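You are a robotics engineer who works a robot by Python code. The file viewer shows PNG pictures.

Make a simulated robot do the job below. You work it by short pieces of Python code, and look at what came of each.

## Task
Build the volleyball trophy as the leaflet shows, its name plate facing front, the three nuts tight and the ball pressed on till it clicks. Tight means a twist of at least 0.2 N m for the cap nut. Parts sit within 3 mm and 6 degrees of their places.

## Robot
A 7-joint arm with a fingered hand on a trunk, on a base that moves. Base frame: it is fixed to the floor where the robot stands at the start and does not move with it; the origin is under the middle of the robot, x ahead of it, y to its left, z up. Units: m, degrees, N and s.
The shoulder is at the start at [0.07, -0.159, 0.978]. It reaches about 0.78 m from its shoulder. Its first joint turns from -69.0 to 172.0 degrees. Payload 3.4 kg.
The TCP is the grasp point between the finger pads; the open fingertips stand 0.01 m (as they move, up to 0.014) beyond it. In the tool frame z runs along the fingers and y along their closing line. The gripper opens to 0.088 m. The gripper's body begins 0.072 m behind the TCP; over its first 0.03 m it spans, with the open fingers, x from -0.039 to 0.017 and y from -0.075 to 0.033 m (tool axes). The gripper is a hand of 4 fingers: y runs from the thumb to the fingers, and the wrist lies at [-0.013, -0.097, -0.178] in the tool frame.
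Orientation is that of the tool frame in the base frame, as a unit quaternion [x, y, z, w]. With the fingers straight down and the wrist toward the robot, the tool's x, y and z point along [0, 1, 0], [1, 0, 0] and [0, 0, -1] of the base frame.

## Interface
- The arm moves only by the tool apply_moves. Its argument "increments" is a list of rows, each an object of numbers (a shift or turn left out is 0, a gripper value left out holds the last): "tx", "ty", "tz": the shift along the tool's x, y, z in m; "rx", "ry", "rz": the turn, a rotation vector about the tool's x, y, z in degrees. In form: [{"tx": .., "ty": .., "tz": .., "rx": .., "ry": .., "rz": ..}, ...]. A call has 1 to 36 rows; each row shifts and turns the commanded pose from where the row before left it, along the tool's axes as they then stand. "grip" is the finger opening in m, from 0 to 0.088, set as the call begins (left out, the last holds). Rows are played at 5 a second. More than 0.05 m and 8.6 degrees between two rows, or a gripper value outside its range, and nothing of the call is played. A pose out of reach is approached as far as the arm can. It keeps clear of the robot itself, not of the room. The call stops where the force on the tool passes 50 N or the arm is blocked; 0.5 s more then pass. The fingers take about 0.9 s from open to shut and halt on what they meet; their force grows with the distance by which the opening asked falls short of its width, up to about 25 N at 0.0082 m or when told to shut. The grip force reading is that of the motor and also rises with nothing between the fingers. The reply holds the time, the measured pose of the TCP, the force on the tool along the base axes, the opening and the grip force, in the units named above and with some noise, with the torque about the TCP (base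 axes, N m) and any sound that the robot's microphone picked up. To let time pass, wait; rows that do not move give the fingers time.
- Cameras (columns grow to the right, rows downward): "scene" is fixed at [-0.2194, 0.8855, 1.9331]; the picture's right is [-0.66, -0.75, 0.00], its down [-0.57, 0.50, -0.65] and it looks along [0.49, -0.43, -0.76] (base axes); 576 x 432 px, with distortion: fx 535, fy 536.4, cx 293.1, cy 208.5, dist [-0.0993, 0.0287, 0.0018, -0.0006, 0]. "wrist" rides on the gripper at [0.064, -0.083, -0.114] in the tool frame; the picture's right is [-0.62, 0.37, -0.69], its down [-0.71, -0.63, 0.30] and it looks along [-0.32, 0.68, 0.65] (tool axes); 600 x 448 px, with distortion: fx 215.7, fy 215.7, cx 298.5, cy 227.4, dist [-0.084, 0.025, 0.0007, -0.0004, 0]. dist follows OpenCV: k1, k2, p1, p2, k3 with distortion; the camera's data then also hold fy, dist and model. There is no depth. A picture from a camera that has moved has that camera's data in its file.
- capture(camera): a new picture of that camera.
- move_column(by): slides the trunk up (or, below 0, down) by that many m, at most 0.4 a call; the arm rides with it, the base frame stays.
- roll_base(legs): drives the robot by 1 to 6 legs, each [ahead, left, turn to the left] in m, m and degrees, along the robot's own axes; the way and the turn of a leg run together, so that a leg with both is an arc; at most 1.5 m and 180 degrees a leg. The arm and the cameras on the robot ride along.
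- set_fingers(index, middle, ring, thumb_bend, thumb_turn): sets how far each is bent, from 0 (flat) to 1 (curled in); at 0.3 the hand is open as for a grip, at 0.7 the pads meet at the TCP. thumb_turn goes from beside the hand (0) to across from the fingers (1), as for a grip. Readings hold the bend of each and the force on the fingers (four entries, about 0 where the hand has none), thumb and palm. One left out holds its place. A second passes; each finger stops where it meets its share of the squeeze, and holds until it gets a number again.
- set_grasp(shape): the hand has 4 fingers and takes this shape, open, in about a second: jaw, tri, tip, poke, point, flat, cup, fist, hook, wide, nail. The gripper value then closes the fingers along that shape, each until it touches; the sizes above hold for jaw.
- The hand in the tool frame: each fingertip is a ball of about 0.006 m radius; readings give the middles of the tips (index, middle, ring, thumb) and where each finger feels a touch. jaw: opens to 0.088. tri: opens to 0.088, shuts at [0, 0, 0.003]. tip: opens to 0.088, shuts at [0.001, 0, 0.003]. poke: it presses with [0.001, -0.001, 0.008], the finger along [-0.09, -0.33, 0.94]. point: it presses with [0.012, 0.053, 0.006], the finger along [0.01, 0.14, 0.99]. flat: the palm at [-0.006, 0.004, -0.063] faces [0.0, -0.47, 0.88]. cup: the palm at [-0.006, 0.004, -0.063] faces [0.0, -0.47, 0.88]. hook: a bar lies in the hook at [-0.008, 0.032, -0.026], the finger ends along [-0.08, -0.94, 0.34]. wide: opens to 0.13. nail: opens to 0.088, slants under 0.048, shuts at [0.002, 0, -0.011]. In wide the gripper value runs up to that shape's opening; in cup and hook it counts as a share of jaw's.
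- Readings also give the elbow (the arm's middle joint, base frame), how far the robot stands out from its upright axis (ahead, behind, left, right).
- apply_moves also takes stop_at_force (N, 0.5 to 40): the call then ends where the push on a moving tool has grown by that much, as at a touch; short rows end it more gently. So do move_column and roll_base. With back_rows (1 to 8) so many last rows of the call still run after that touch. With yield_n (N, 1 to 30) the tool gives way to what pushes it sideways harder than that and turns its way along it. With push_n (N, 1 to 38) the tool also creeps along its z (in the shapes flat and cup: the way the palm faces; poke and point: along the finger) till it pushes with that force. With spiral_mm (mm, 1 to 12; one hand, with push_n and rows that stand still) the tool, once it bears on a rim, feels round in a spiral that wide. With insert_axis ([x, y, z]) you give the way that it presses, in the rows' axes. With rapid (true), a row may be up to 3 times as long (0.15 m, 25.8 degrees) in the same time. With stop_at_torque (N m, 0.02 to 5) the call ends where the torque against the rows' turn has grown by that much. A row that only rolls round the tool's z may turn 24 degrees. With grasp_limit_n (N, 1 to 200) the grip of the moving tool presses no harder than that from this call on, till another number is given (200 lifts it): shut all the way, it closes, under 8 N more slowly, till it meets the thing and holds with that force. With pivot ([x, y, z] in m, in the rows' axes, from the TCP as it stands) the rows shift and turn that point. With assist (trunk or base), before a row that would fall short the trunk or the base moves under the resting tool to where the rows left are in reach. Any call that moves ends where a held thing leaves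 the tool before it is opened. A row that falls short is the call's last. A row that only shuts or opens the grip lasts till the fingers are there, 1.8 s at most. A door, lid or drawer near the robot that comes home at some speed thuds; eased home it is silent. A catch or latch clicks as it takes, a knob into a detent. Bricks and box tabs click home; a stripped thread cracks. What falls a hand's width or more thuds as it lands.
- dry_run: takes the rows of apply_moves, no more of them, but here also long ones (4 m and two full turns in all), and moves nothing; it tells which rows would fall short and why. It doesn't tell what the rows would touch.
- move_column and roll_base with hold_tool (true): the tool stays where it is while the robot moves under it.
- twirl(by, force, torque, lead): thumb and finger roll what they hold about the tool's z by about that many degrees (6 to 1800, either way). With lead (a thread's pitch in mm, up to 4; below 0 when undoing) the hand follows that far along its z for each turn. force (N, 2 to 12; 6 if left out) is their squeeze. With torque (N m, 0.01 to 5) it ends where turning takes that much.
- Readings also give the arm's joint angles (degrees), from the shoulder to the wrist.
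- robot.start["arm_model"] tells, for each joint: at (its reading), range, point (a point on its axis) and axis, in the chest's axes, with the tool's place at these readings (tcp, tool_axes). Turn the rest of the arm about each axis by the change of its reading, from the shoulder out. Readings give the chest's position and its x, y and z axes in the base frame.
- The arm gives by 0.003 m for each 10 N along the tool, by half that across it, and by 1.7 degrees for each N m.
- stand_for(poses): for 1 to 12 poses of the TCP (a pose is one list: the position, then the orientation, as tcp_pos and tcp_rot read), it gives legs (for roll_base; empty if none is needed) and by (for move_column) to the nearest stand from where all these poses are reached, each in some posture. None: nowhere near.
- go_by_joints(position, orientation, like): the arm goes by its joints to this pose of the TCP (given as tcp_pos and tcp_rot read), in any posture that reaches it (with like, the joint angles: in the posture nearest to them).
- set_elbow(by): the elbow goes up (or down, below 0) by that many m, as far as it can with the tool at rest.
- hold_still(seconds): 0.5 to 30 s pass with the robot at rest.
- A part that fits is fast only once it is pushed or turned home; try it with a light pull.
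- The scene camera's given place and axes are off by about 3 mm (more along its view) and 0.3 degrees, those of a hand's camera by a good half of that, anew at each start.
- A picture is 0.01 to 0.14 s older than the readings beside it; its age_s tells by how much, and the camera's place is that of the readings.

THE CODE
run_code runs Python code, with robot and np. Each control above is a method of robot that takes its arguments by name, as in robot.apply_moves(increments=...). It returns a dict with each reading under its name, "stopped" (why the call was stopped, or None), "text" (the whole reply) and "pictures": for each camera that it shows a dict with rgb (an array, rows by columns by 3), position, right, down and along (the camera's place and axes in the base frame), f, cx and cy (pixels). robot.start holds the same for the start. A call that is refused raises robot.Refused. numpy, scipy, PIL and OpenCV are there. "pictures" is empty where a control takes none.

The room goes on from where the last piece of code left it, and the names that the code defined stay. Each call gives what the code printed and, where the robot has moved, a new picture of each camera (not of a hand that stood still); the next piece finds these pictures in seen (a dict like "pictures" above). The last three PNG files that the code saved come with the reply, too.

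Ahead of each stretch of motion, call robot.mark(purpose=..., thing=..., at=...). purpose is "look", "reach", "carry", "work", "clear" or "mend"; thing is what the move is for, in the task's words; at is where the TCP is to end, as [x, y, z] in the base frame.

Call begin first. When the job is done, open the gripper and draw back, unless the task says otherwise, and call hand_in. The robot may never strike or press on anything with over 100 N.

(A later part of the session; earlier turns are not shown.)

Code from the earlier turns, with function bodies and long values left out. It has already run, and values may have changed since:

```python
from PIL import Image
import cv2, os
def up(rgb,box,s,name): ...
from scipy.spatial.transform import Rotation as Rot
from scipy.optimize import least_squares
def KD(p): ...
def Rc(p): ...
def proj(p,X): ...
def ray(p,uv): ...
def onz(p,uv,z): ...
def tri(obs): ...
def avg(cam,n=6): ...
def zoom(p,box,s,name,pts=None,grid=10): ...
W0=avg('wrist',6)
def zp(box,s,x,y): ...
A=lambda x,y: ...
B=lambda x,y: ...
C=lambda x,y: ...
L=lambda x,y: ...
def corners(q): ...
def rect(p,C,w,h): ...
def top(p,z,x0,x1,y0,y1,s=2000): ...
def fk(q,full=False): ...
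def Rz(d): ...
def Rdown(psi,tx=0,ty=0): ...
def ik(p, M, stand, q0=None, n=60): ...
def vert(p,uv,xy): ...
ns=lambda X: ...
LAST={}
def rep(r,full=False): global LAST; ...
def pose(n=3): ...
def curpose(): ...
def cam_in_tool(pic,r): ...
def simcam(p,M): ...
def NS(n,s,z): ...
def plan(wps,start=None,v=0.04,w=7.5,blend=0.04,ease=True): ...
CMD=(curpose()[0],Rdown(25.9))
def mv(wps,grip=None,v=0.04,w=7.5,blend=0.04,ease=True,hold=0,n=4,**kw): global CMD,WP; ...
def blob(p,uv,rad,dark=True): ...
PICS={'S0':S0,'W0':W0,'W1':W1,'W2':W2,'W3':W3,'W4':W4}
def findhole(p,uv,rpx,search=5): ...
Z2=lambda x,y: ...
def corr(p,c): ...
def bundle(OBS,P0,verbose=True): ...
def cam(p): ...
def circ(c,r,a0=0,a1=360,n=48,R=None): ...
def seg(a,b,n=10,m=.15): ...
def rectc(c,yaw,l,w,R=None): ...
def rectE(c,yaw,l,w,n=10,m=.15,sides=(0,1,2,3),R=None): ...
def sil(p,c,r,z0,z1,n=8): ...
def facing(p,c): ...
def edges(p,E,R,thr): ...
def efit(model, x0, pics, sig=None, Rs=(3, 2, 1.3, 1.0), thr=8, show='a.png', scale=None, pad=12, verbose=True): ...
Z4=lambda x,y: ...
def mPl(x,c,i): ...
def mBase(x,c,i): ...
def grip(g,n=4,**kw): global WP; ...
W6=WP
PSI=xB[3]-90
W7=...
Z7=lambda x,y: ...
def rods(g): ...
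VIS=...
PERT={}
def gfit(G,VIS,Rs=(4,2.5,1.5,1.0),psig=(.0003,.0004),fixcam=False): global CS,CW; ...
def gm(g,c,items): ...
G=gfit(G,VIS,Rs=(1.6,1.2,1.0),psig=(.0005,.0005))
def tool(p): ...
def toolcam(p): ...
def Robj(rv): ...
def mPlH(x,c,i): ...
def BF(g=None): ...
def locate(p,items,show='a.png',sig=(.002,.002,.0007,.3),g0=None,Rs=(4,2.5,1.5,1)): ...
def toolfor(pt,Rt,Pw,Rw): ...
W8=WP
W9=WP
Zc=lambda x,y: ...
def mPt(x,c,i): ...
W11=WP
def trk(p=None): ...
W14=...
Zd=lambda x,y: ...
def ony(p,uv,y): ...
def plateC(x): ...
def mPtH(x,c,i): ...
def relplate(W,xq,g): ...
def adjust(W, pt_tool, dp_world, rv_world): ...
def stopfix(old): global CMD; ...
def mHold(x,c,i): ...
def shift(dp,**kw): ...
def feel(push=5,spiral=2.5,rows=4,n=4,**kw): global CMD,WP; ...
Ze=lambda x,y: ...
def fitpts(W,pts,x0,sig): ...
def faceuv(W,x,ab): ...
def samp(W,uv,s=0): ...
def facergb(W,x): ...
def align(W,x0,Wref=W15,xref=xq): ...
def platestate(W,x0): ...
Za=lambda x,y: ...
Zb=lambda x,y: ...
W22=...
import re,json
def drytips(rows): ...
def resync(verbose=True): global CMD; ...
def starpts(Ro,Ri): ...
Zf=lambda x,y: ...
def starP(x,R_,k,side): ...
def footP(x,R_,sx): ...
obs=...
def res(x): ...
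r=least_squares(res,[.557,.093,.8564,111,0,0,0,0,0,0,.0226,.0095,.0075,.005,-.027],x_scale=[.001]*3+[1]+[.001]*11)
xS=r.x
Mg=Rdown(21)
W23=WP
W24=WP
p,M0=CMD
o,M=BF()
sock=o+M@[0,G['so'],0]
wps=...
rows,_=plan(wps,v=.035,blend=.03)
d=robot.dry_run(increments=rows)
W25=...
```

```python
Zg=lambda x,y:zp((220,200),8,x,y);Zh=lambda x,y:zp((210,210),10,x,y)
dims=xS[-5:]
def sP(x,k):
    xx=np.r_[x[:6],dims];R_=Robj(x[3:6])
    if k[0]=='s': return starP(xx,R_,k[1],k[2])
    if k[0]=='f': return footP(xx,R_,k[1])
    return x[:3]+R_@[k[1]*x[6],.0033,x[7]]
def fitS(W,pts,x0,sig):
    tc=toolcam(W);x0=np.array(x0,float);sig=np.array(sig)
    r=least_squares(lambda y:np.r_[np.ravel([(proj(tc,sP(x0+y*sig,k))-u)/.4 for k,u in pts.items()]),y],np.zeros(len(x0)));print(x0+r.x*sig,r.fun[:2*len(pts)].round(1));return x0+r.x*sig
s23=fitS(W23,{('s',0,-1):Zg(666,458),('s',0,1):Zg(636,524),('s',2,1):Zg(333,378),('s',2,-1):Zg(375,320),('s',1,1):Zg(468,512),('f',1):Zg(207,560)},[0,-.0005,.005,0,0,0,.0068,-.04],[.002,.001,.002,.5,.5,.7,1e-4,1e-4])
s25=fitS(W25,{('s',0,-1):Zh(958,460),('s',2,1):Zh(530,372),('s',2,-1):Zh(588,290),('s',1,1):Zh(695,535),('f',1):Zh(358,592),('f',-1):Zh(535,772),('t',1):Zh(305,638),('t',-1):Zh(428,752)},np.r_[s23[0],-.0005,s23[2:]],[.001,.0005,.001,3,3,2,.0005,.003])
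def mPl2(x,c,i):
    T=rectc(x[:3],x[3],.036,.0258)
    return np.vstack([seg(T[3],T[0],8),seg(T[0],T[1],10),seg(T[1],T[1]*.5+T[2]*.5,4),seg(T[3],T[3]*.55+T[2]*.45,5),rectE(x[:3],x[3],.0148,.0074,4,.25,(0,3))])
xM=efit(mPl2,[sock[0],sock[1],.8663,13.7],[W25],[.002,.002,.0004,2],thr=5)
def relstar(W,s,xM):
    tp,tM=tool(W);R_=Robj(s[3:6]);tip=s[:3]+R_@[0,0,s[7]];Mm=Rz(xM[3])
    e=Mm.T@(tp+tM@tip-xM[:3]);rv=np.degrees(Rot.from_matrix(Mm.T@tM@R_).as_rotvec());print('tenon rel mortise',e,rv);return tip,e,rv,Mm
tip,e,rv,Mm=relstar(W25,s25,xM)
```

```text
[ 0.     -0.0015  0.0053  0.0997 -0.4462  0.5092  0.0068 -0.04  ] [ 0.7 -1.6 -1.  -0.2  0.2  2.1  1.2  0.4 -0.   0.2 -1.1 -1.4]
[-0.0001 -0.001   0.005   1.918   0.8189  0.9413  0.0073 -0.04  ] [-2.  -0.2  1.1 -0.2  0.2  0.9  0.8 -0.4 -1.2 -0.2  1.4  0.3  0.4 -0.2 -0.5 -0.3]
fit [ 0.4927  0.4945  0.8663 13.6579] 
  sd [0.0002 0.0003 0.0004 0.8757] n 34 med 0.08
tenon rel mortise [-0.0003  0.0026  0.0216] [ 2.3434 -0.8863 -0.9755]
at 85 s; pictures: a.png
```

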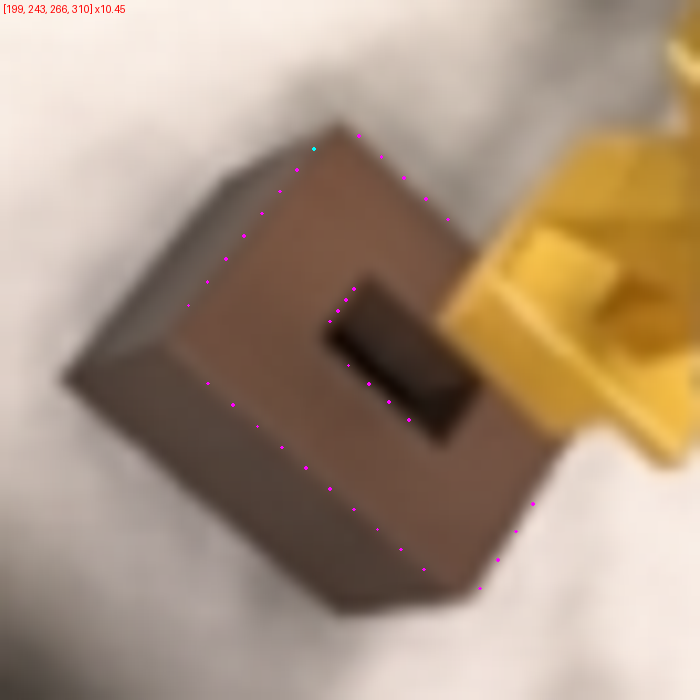

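```python
p1,M1=adjust(W25,tip,Mm@(np.array([0,0,.003])-e),-Mm@(rv*.7))
mv([(p1,M1)],v=.008);W26=WP;TE=trk()[0]
def mPl3(x,c,i):
    T=rectc(x[:3],x[3],.036,.0258);Bm=rectc(x[:3]-[0,0,.024],x[3],.036,.0258)
    return np.vstack([seg(T[3],T[0],8),seg(T[0],T[1],10),seg(T[1],T[1]*.75+T[2]*.25,3),seg(T[3],T[3]*.75+T[2]*.25,3),seg(Bm[0],Bm[1],8),seg(Bm[0],Bm[3],6),seg(T[3],Bm[3],4),seg(T[1],Bm[1],4)])
xM0=efit(mPl3,xM,[W25],[.002,.002,.0004,2],thr=5,show=None)
xM1=efit(mPl3,xM,[W26],[.002,.002,.0004,2],thr=5);xM1=xM1+xM-xM0
tip,e,rv,Mm=relstar(W26,s25,xM1)
zoom(W26,(220,235,300,315),14,'b.png',pts=np.vstack([proj(cam(W26),rectc(xM1[:3],xM1[3],.0148,.0074)),proj(toolcam(W26),[sP(s25,k) for k in [('t',1),('t',-1),('f',1),('f',-1)]])]))
```

```text
t 85.7 p [0.4951 0.4923 0.9133] psi -75.9 z [-0.007 -0.027 -1.   ] F [-0.3, -0.3, -0.3] T [0.01, 0.0, -0.03] w 0.0046 ff 13.8 q [117.  -3.  34.  69. -57. -90. 148.] STOP: None
   >> touch: [[0.0071, 0.0029, 0.003], [-0.0061, 0.003, 0.0027], -, [0.0003, -0.0048, 0.0021]]
   >> joints allow a turn about the tool's z of: [50.0, -120.0]
  tracking err [0.0007 0.0011 0.0009] [ 0.1555  0.1505 -0.2293]
fit [ 0.4922  0.4932  0.8638 13.5197] 
  sd [0.0004 0.0007 0.0015 0.8754] n 45 med 0.18
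fit [ 0.4935  0.4939  0.8643 13.5751] 
  sd [0.0003 0.0007 0.0012 0.8383] n 45 med 0.19
tenon rel mortise [ 0.0003 -0.0014  0.0026] [ 0.4641 -0.0897 -0.4828]
at 86 s; pictures: scene, wrist, a.png, b.png
```

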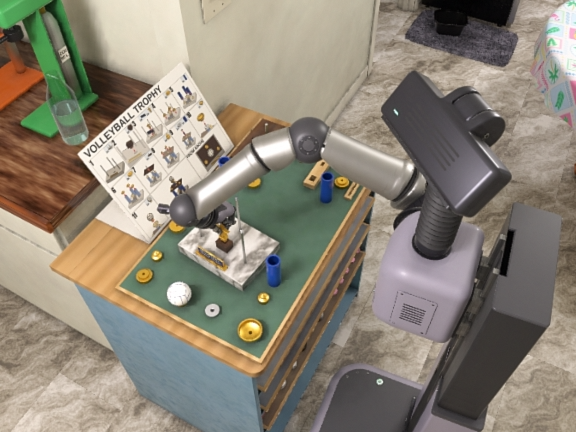

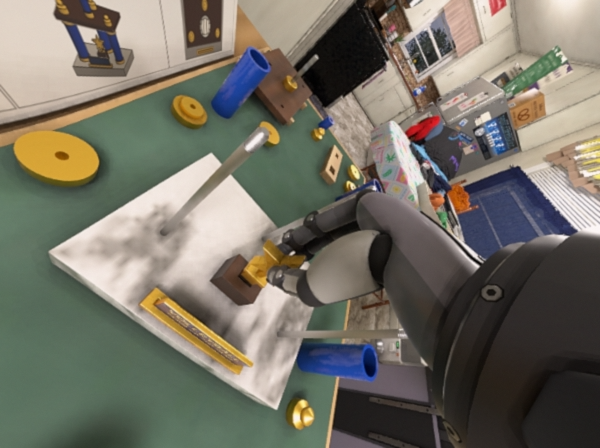

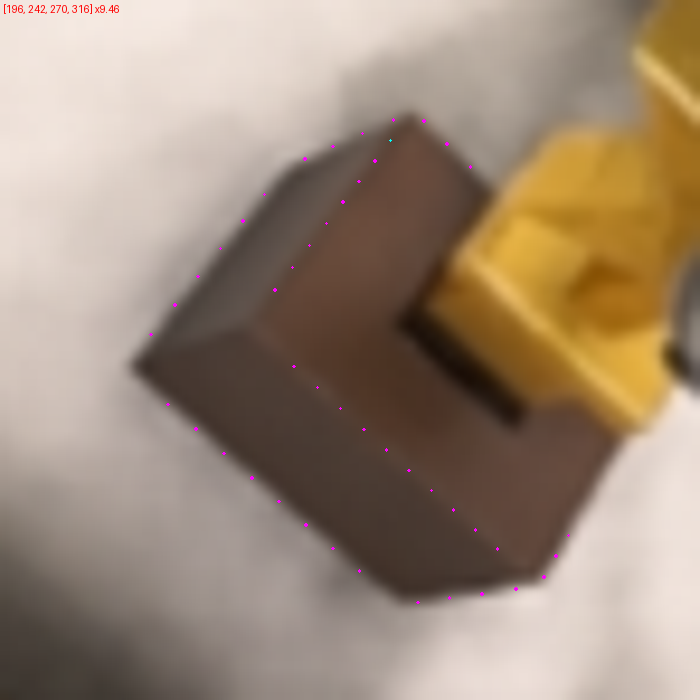

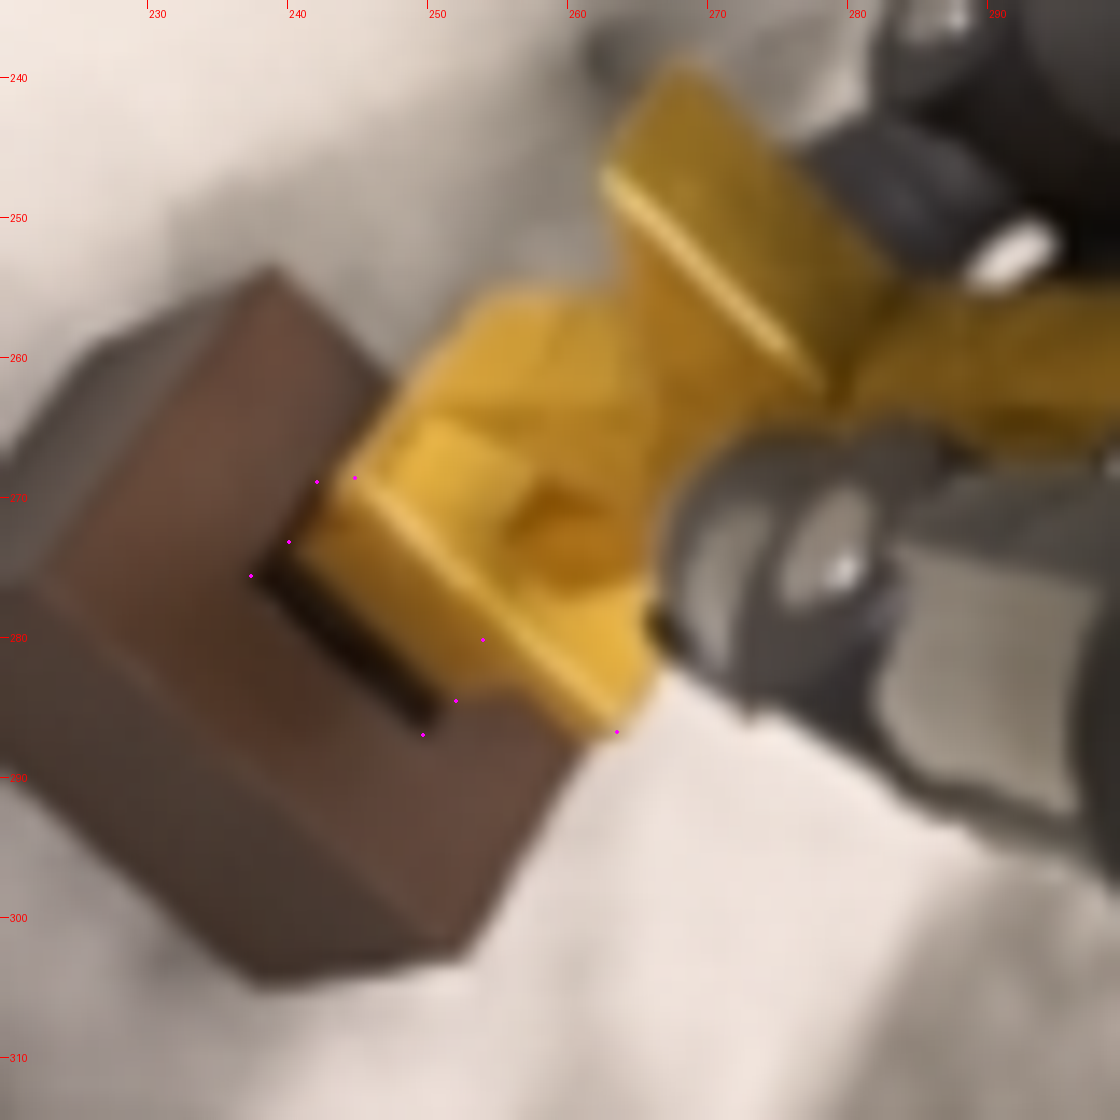

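```python
def stopfix(old=None):
    if LAST['stopped']:
        global CMD
        if old is not None: CMD=(CMD[0],old)
        resync()
p1,M1=adjust(W26,tip,Mm@np.array([-.0001,.0011,-.001]),Mm@[0,0,.3])
mv([(p1,M1),(p1+[0,0,-.016],M1)],v=.002,blend=.0005,ease=False,stop_at_force=3);stopfix(M1);W27=WP
xM1=efit(mPl3,xM,[W27],[.002,.002,.0004,2],thr=5);xM1=xM1+xM-xM0
tip,e,rv,Mm=relstar(W27,s25,xM1)
zoom(W27,(220,235,300,315),14,'b.png',pts=np.vstack([proj(cam(W27),rectc(xM1[:3],xM1[3],.0148,.0074)),proj(toolcam(W27),[sP(s25,k) for k in [('t',1),('t',-1),('f',1),('f',-1)]])]))
```

```text
t 88.4 p [0.4939 0.4937 0.8994] psi -75.4 z [-0.007 -0.025 -1.   ] F [-0.2, -0.3, 0.5] T [0.01, 0.04, 0.03] w 0.0046 ff 14.4 q [115.  -4.  34.  68. -57. -89. 148.] STOP: stopped in row 9: the force on the tool changed by as much as was asked; the commanded pose now lies on the row's line, as far along as the tool got
   >> touch: [[0.0076, 0.0034, 0.0031], [-0.0067, 0.0045, 0.0027], -, [-0.0001, -0.005, 0.0025]]
   >> joints allow a turn about the tool's z of: [50.0, -300.0]
   >> stopped in row 9: the force on the tool changed by as much as was asked; the commanded pose now lies on the row's line, as far along as the tool got
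  resync [ 0.0001 -0.0006 -0.0006] [ 0.0612 -0.0373 -0.1224] res 0.0012
fit [ 0.4927  0.4932  0.8638 13.519 ] 
  sd [0.0003 0.0006 0.001  0.8195] n 44 med 0.15
tenon rel mortise [-0.0004  0.0002 -0.012 ] [ 0.3301 -0.0167  0.1515]
at 88 s; pictures: scene, wrist, a.png, b.png
```

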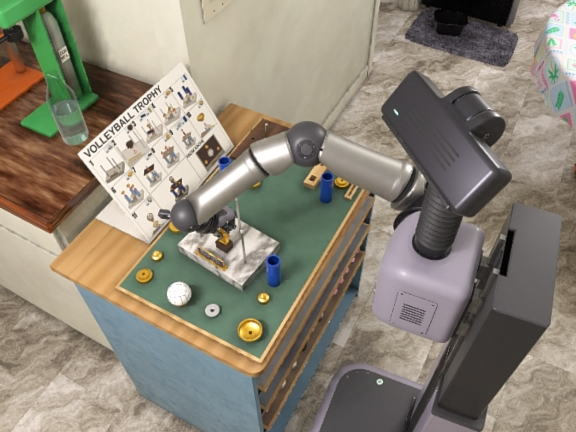

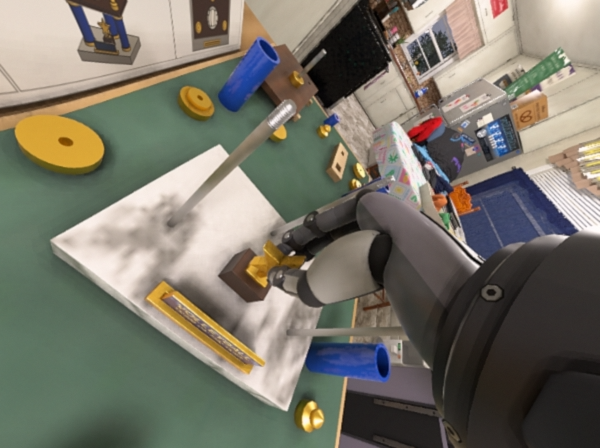

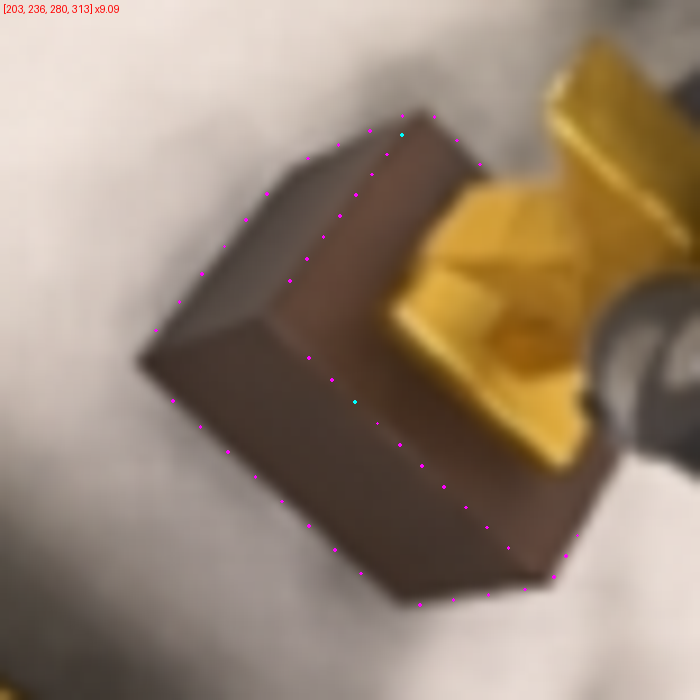

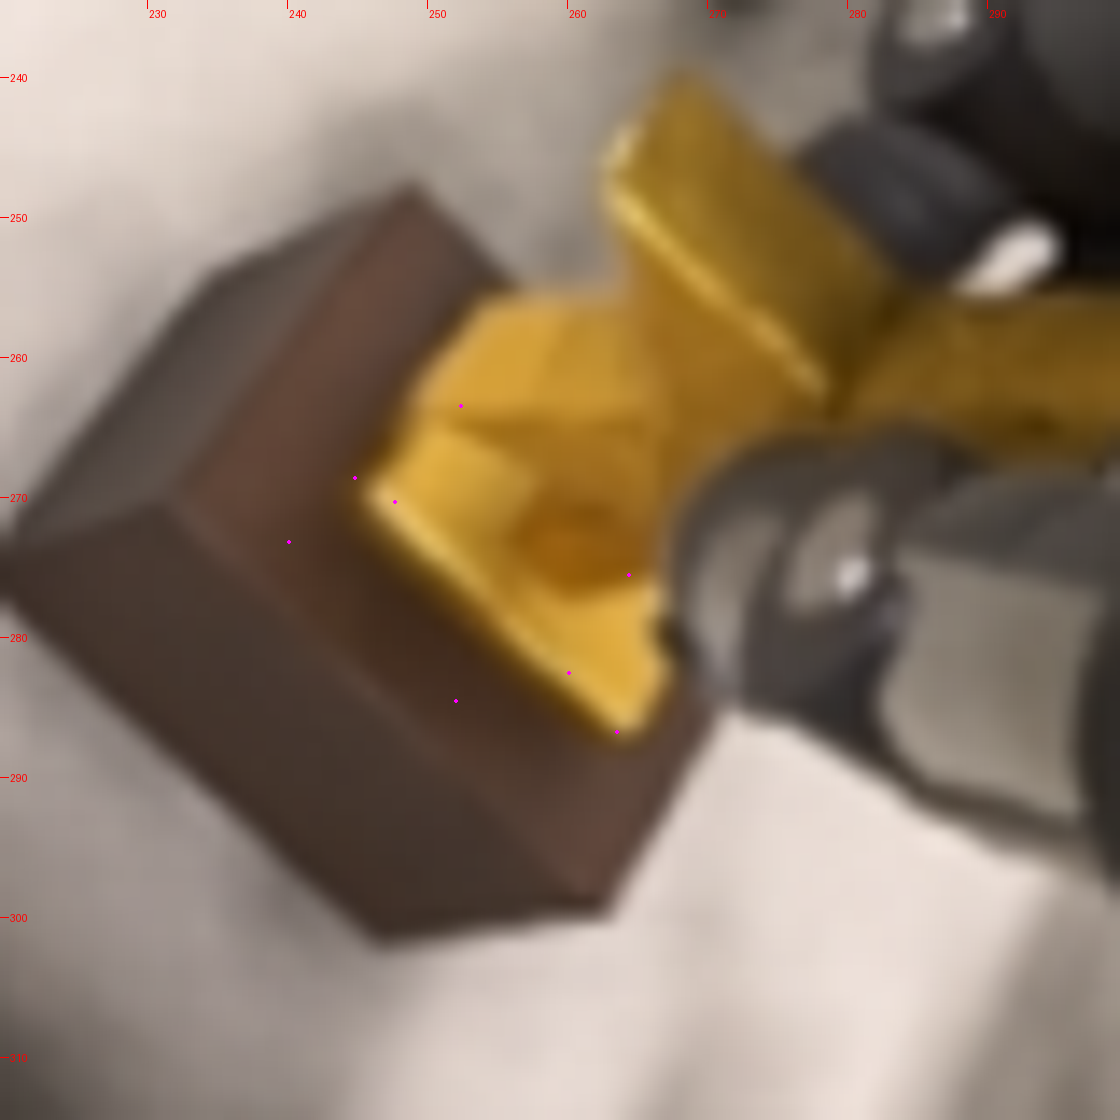

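```python
def mCap(x,c,i):
    # x: cx,cy,ztop, rstep, rflange, hstep, htotal, rhole
    cc=x[:3];f=facing(c,cc)
    return np.vstack([circ(cc,x[3],n=24),circ(cc,x[7],n=12),circ(cc-[0,0,x[5]],x[4],f-110,f+110,n=18),circ(cc-[0,0,x[6]],x[4],f-60,f+60,n=12)])
xc=efit(mCap,[G['cs3x'],G['cs3y'],.8267,.0129,.020,.0065,.015,.0035],[W11],[.002,.002,.0003,.001,.001,.003,.003,.001],thr=6)
def mCapS(x,c,i):
    y=x[:8].copy();y[:2]+=x[8+2*i:10+2*i];return mCap(y,c,i)
xc=efit(mCapS,[G['cs1x'],G['cs1y'],.8267,.0129,.020,.0065,.015,.0035]+[0]*6,[W24,W27,W7],[.002,.002,.0003,.001,.001,.003,.003,.001]+[.001]*6,thr=6,show='b.png',Rs=(2,1.5,1))
pts=np.vstack([[NS(n,s,z) for s in np.arange(0,.3,.01)] for n,z in [(.8205,.8115),(.8285,.8175)]])
zoom(W27,(130,60,250,150),10,'c.png',pts=proj(cam(W27),pts))
```

```text
fit [0.4727 0.0972 0.8267 0.013  0.0201 0.0058 0.0152 0.0032] 
  sd [0.0003 0.0001 0.0003 0.0002 0.0002 0.0006 0.0012 0.0002] n 58 med 0.08
fit [ 0.6843  0.4031  0.8252  0.0132  0.02    0.0061  0.0157  0.0032 -0.0018 -0.0001  0.0001  0.0013  0.0001 -0.0002] 
  sd [0.0009 0.001  0.0007 0.0002 0.0002 0.0003 0.0003 0.0002 0.001  0.001  0.0008 0.0015 0.0008 0.0013] n 175 med 0.09
at 88 s; pictures: a.png, b.png, c.png
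```

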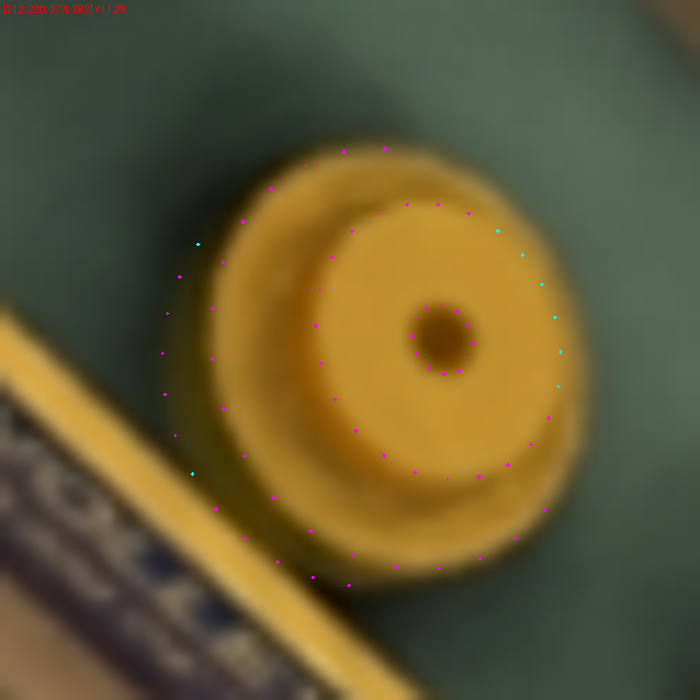

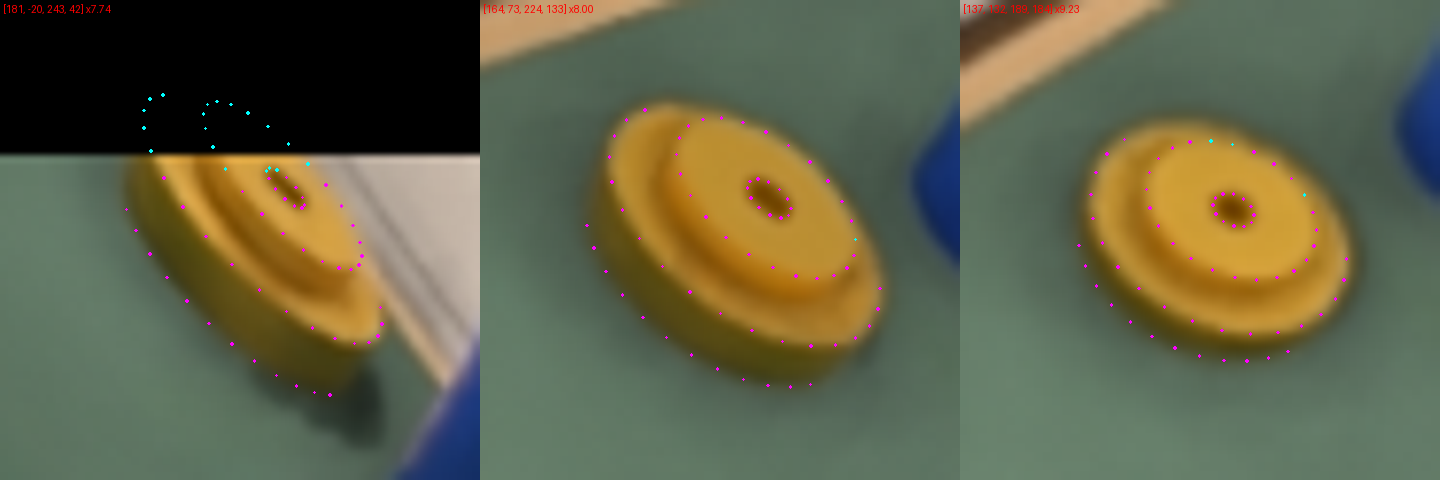

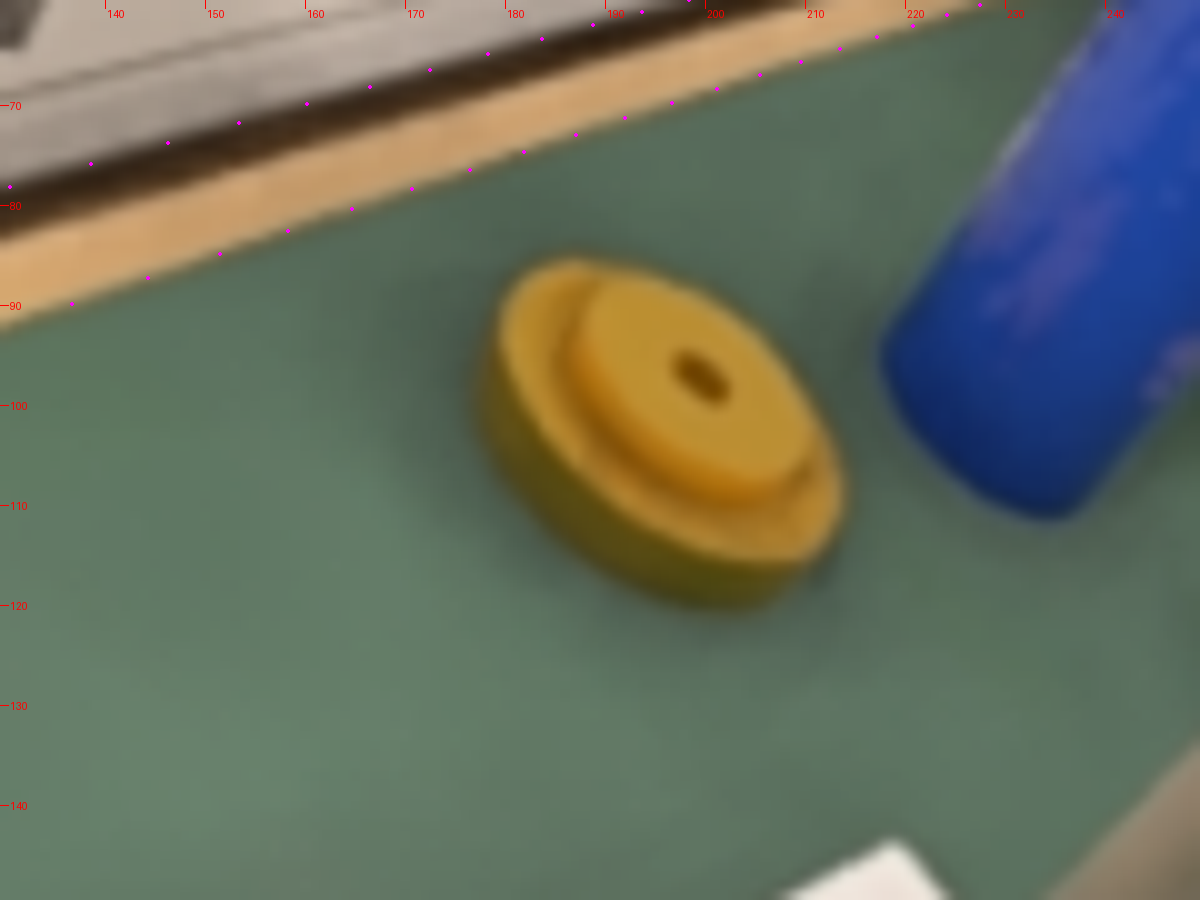

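```python
p,M0=CMD
robot.mark(purpose='clear',thing='star',at=(p+[0,0,.11]).tolist())
grip(0.03);W28=WP
zoom(W28,(210,210,320,320),8,'a.png')
c=np.array([G['cs1x'],G['cs1y']])
wps=[(p+[0,0,.12],M0),([.60,.44,1.035],Rdown(-30)),([c[0],c[1],.99],Rdown(7)),([c[0],c[1],.862],Rdown(7))]
rows,_=plan(wps,blend=.03);d=robot.dry_run(increments=rows);print(len(rows),d['text'])
def mCapF(x,c,i): return mCap(np.r_[x[:3],.013,.020,.006,.016,.0033],c,i)
if 'every row' in d['text']:
    robot.mark(purpose='reach',thing='lower cap',at=[float(c[0]),float(c[1]),0.821])
    mv(wps,blend=.03,grip=.052);W29=WP;trk()
    xc=efit(mCapF,[c[0],c[1],.8262],[W29],[.002,.002,.001],thr=6,show='b.png')
```

```text
t 89.8 p [0.493  0.4924 0.8983] psi -75.3 z [-0.006 -0.029 -1.   ] F [0.6, 0.1, 0.8] T [0.0, 0.03, -0.07] w 0.03 ff 0.1 q [115.  -4.  34.  68. -57. -88. 149.] STOP: None
   >> mean force: [0.03, 0.02, 0.21]
   >> joints allow a turn about the tool's z of: [50.0, -300.0]
  tips [[0.0071, 0.0207, 0.0029], [-0.0073, 0.0206, 0.0028], [-0.0212, -0.0062, -0.0474], [-0.0004, -0.0219, 0.0019]] [0.1, 0.1, 0.0, 0.1, 0.0, 0.0]
19 every row is in reach
fingertips at the last pose, as now bent (base frame): [[0.704, 0.413, 0.859], [0.706, 0.398, 0.859], [0.68, 0.382, 0.909], [0.662, 0.401, 0.86]]
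t 94.2 p [0.6832 0.4041 0.8618] psi 6.6 z [-0.006  0.002 -1.   ] F [0.1, 0.5, -0.4] T [-0.04, 0.02, 0.01] w 0.0507 ff 0.0 q [110.  28.  32.  69. -92. -33.  69.] STOP: None
   >> joints allow a turn about the tool's z of: [60.0, -20.0]
  tracking err [ 0.0001  0.     -0.0014] [ 0.152   0.2893 -0.281 ]
fit [0.6836 0.404  0.8254] 
  sd [0.0005 0.0003 0.0009] n 63 med 0.11
at 94 s; pictures: scene, wrist, a.png, b.png
```

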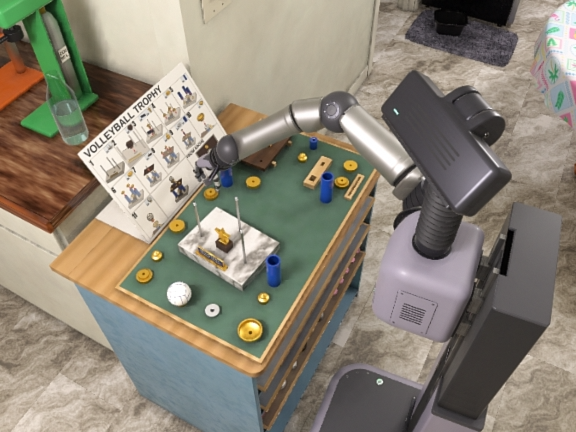

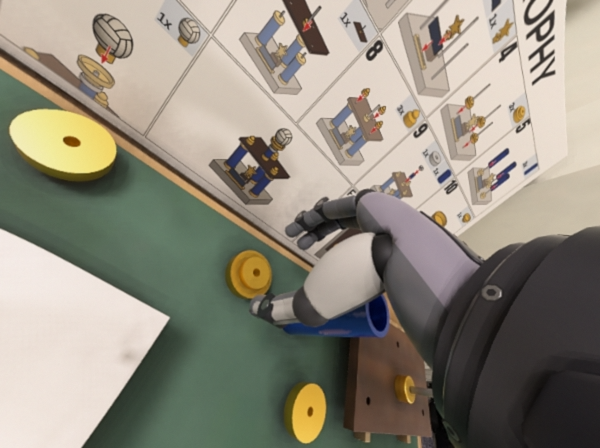

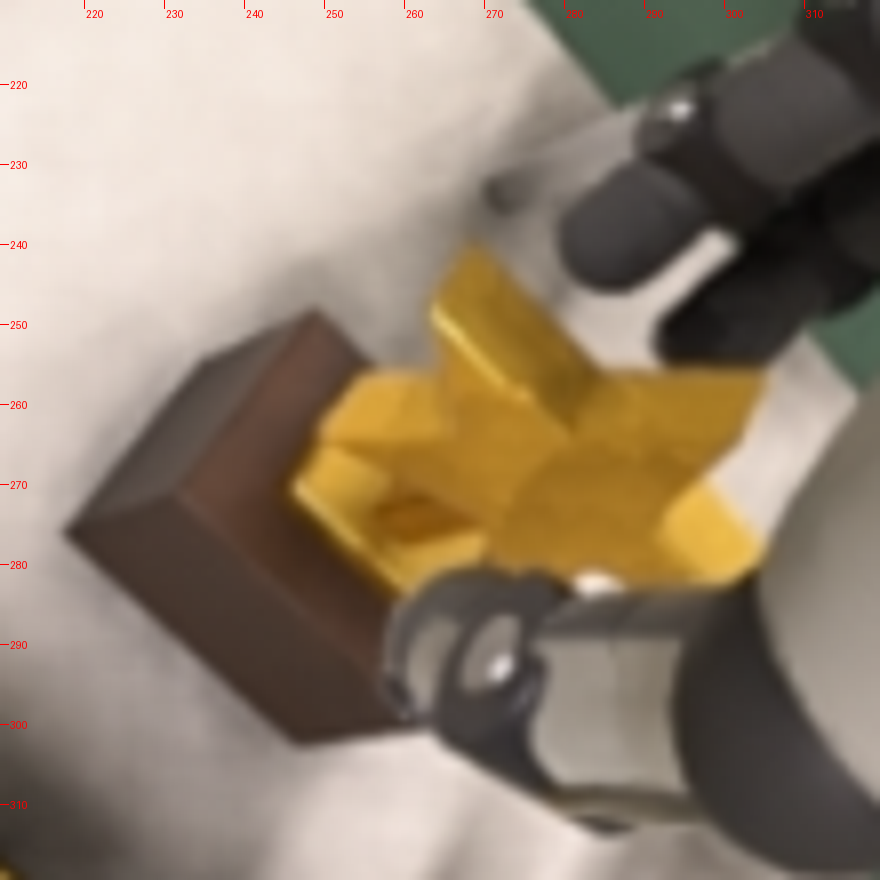

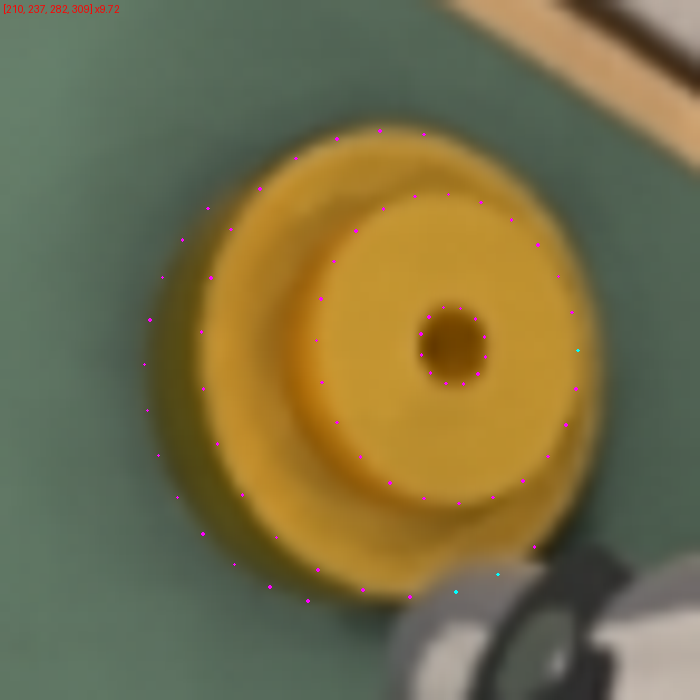

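```python
Mg=Rdown(7)
mv([([xc[0],xc[1]-.0003,.828],Mg)],v=.015,ease=True,n=1) if False else None
mv([([xc[0],xc[1]-.0003,.828],Mg),([xc[0],xc[1]-.0003,.8185],Mg)],v=.004,blend=.001,ease=False,stop_at_force=3);stopfix(Mg);W30=WP;trk()
print(tool(W30)[0],LAST['finger forces'])
xc2=efit(mCapF,xc,[W30],[.002,.002,.001],thr=6,show='b.png');tp,tM=tool(W30);print('cap in tool',tM.T@(xc2-tp))
```

```text
t 97.2 p [0.6845 0.4032 0.8187] psi 6.6 z [-0.004  0.004 -1.   ] F [-0.2, 0.2, 1.4] T [-0.01, -0.03, -0.05] w 0.0511 ff 0.2 q [104.  26.  32.  65. -96. -30.  74.] STOP: stopped in row 11: the force on the tool changed by as much as was asked; the commanded pose now lies on the row's line, as far along as the tool got
   >> touch: [-, [-0.0097, 0.0312, 0.0096], -, -]
   >> joints allow a turn about the tool's z of: [60.0, -10.0]
   >> stopped in row 11: the force on the tool changed by as much as was asked; the commanded pose now lies on the row's line, as far along as the tool got
  resync [-0.0006  0.0003  0.0012] [ 0.052   0.0093 -0.0454] res 0.0007
  tracking err [0.0007 0.0001 0.0005] [ 0.0408  0.2977 -0.2726]
[0.6846 0.4036 0.8204] [0.1, 1.5, 0.0, 0.1, 0.0, 0.1]
fit [0.6853 0.4042 0.8264] 
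  sd [0.0005 0.0003 0.0007] n 62 med 0.2
cap in tool [ 0.0005  0.0007 -0.0061]
at 97 s; pictures: scene, wrist, b.png
```

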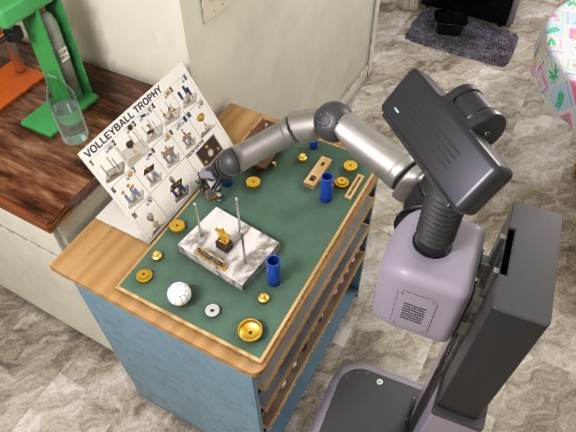

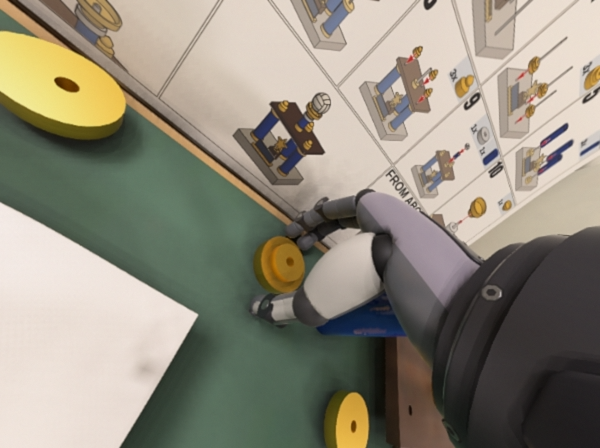

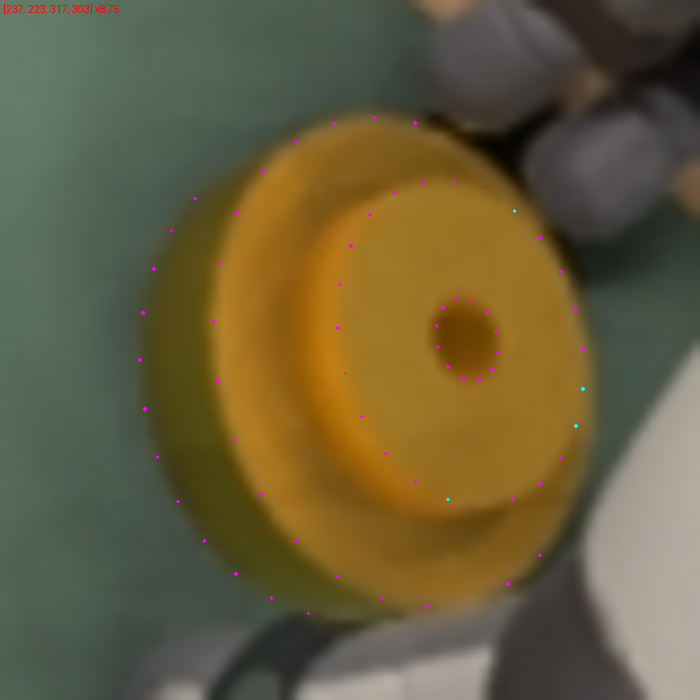

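```python
p,M0=CMD
mv([(p+[0,0,.0007],M0)],grip=0.0,hold=5,grasp_limit_n=12,ease=False);W31=WP;print(LAST['fingertips'],LAST['finger forces'])
def mCapH(x,c,i):
    R_=Robj([x[3],x[4],0]);cc=x[:3];f=np.degrees(np.arctan2(*(R_.T@(c['position']-cc))[1::-1]));z=R_[:,2]
    return np.vstack([circ(cc,.013,f-130,f+170,n=22,R=R_),circ(cc,.0033,n=14,R=R_),circ(cc-z*.006,.020,f-110,f+30,n=16,R=R_),circ(cc-z*.016,.020,f-65,f+15,n=10,R=R_)])
xk=efit(mCapH,[0,0,-.0062,0,0],[toolcam(W31)],[.002,.001,.001,4,4],thr=6,show='b.png')
ims=[]
for W_,k in [(W26,0),(W25,1),(W9,2),(W14,0)]:
    X=rods(G)[k]+[0,0,.132];u=proj(cam(W_),X);zoom(W_,(u[0]-25,u[1]-25,u[0]+25,u[1]+25),7,'/tmp/t.png',pts=proj(cam(W_),circ(X,.003,n=12)[:,:3]));ims.append(np.array(Image.open('/tmp/t.png').resize((350,350))))
Image.fromarray(np.hstack(ims)).save('a.png');os.remove('/tmp/t.png')
```

```text
t 99.7 p [0.6848 0.4028 0.8188] psi 6.6 z [-0.006  0.002 -1.   ] F [0.7, 0.0, -0.3] T [0.01, 0.01, 0.02] w 0.0321 ff 10.8 q [104.  26.  32.  65. -96. -30.  73.] STOP: None
   >> mean force: [-0.01, -0.13, 0.31]
   >> touch: [[0.0047, 0.0185, 0.0032], [-0.0067, 0.017, 0.0033], -, [-0.0009, -0.0191, 0.0018]]
   >> joints allow a turn about the tool's z of: [60.0, -10.0]
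[[0.0071, 0.0223, 0.0021], [-0.008, 0.0201, 0.0029], [-0.0208, -0.005, -0.0539], [-0.0007, -0.0233, 0.0021]] [4.7, 4.5, 0.0, 0.0, 9.0, 0.0]
fit [-0.0001 -0.0006 -0.0061 -1.1062 -0.3208] 
  sd [0.0003 0.0004 0.0006 1.1915 1.0699] n 59 med 0.13
at 100 s; pictures: scene, wrist, b.png, a.png
```

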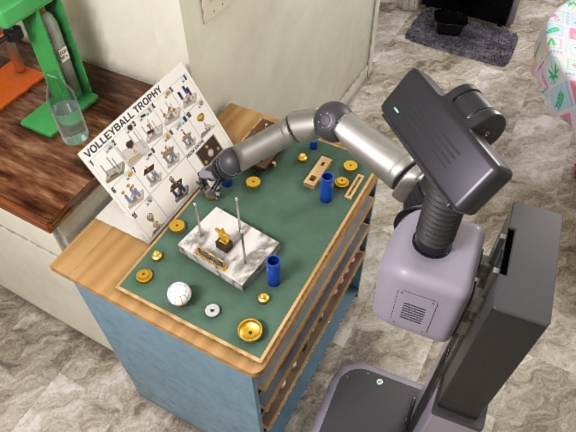

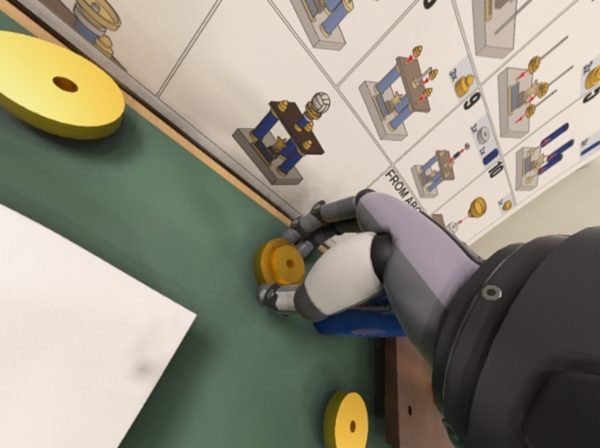

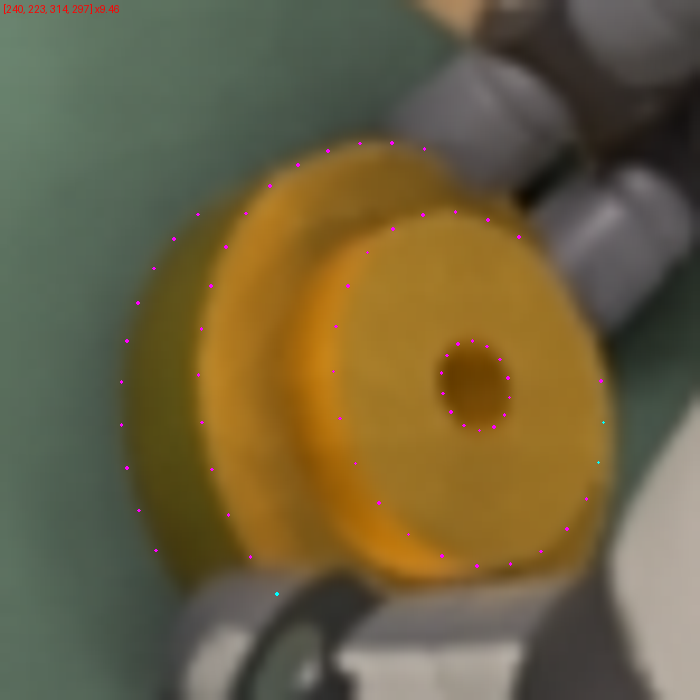

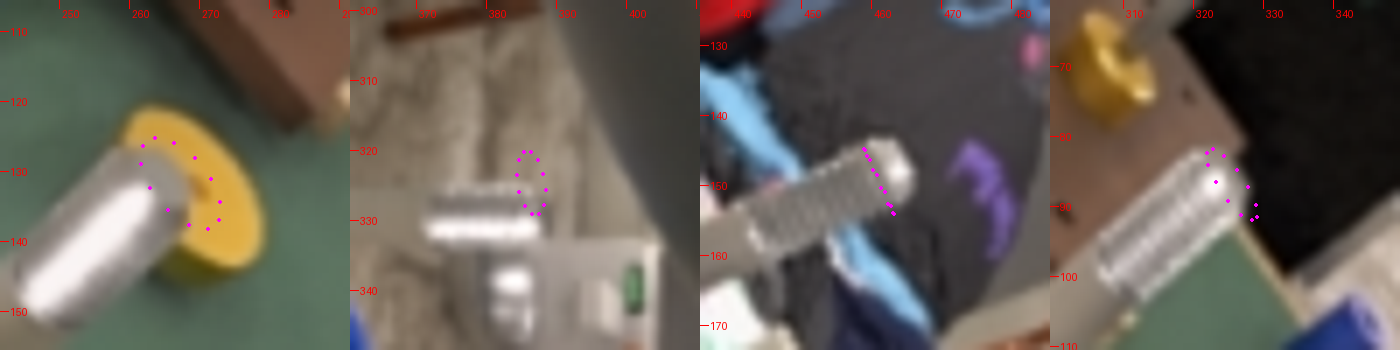

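```python
def sph(c,cc,r,a0=-70,a1=70,n=7,up=np.array([0,0,1.])):
    d=np.array(cc)-c['position'];D=np.linalg.norm(d);d/=D;u=up-d*(up@d);u/=np.linalg.norm(u);w=np.cross(d,u)
    a=np.radians(np.linspace(a0,a1,n));rr=r*np.sqrt(1-(r/D)**2)
    return np.c_[np.array(cc)-d*r*r/D+rr*(np.cos(a)[:,None]*u+np.sin(a)[:,None]*w),-np.sin(a)[:,None]*u+np.cos(a)[:,None]*w]
G.update(r0u=.0723,r0v=.0196,r1u=-.0723,r1v=.0196,r2u=0.,r2v=-.0487,tipz=.1335)
for k in ['rx','ry','rb']: G.pop(k,None)
def rods(g):
    M=Rz(g['byaw']);o=np.array([g['bx'],g['by'],g['bz']]);return [o+M@[g['r%du'%k],g['r%dv'%k],0] for k in range(3)]
_gm2=gm
def gm(g,c,items):
    E=[]
    for it in items:
        if it[:3]=='tip': E+=[sph(c,rods(g)[int(it[3])]+[0,0,g['tipz']-.003],.003)]
        elif it[:3]=='rod': E+=[sil(c,rods(g)[int(it[3])],g['rr'],g['bz']+.03,g['bz']+.115,9)]
        else: E+=[_gm2(g,c,[it])]
    return np.vstack(E)
PICS.update(W8=W8,W9=W9,W14=W14,W25=W25,W26=W26,W27=W27,W22=W22,W11=W11,W29=W29)
VIS['W7']+=['tip0','tip1','tip2']
VIS.update(W8=['base123','rod0','rod1','tip0','tip2','cf1','c1','c3'],W9=['base123','rod0','rod2','tip2','cf1'],W14=['base123','rod0','tip0','cf1','c3'],W25=['base123','rod0','rod1','tip0','tip1','cf1','cf2','c1','c3'],W27=['base123','rod0','rod1','tip0','tip1','cf1','c1','c3'],W22=['cf2','cf3','cs3','c3'],W29=['base23','cf1','cf2','cs1'])
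VIS['S0']+=['rod1']
G=gfit(G,VIS,Rs=(3,2,1.2),psig=(.0007,.0006))
def pcam(n): c=corr(cam(PICS[n]),PERT[n]);c['done']=True;return c
ims=[]
for n,k in [('W27',0),('W25',1),('W9',2),('W7',0),('W7',1),('W7',2),('W27',1),('W8',0)]:
    c=pcam(n);X=rods(G)[k]+[0,0,.12];u=proj(c,X);zoom(c,(u[0]-30,u[1]-30,u[0]+30,u[1]+30),6,'/tmp/t.png',pts=proj(c,gm(G,c,['rod%d'%k,'tip%d'%k])[:,:3]));ims.append(np.array(Image.open('/tmp/t.png').resize((350,350))))
Image.fromarray(np.vstack([np.hstack(ims[:4]),np.hstack(ims[4:])])).save('a.png');os.remove('/tmp/t.png');print(np.array(rods(G)))
```

```text
CW [ 0.0018  0.0019 -0.     -0.0002  0.0001  0.0002] [0.001  0.0006 0.001  0.0009 0.0007 0.0007] 
CS [-0.0005  0.0047 -0.0002 -0.0024 -0.0004  0.0023]
S0 299 0.13 [ 0.  0. -0.  0.  0.  0.]
W0 24 0.1 [-0.0007  0.0002 -0.0004 -0.0001 -0.0002 -0.    ]
W1 36 0.12 [ 0.0006  0.0003  0.0007  0.0002  0.0003 -0.0003]
W2 146 0.07 [ 0.0004  0.      0.      0.      0.0002 -0.    ]
W3 80 0.1 [-0.0008 -0.0004 -0.0001  0.0001 -0.0002  0.0001]
W4 162 0.12 [-0.0009  0.0008  0.0004 -0.0002  0.0002 -0.0005]
W5 73 0.11 [ 0.0009 -0.0002  0.0005 -0.     -0.      0.0004]
W7 244 0.1 [-0.0002  0.0005 -0.0003 -0.0001 -0.0004 -0.0005]
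W8 155 0.11 [-0.0001  0.0006 -0.0006  0.0008 -0.0002  0.0005]
W9 83 0.1 [-0.0001  0.0005  0.0004 -0.0002  0.0001 -0.    ]
W14 105 0.14 [ 0.0007  0.0004  0.     -0.0002  0.0001  0.0001]
W25 184 0.09 [-0.0003 -0.0011  0.0003  0.0003 -0.     -0.0006]
W27 155 0.13 [ 0.0003 -0.0008  0.0001 -0.0009  0.0002  0.0007]
W22 100 0.1 [-0.0003 -0.0001 -0.0003  0.0003  0.      0.0002]
W29 64 0.09 [ 0.0008 -0.0003 -0.0006 -0.0001  0.0001 -0.0002]
{'bx': 0.4966, 'by': 0.4805, 'bz': 0.842, 'byaw': 13.7358, 'bL': 0.2101, 'bW': 0.1542, 'so': 0.0131, 'sL': 0.0205, 'sW': 0.0144, 'ho': 0.0642, 'hL': 0.0937, 'hW': 0.0142, 'hh': 0.0079, 'tL': 0.0808, 'tW': 0.0044, 'rr': 0.0029, 'capz': 0.826, 'capr': 0.0201, 'stepr': 0.013, 'colz': 0.9002, 'colr': 0.0169, 'coli': 0.0132, 'cf1x': 0.6458, 'cf1y': 0.541, 'cf2x': 0.6363, 'cf2y': 0.2905, 'cf3x': 0.4999, 'cf3y': 0.0372, 'cs1x': 0.6842, 'cs1y': 0.4041, 'cs2x': 0.5704, 'cs2y': 0.6884, 'cs3x': 0.473, 'cs3y': 0.0987, 'c1x': 0.3495, 'c1y': 0.4527, 'c2x': 0.4623, 'c2y': 0.1704, 'c3x': 0.6925, 'c3y': 0.3417, 'r0u': 0.072, 'r0v': 0.0208, 'r1u': -0.072, 'r1v': 0.0211, 'r2u': 0.0001, 'r2v': -0.0487, 'tipz': 0.1341}
[[0.5616 0.5178 0.842 ]
 [0.4216 0.4839 0.842 ]
 [0.5082 0.4332 0.842 ]]
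at 100 s; pictures: a.png
```

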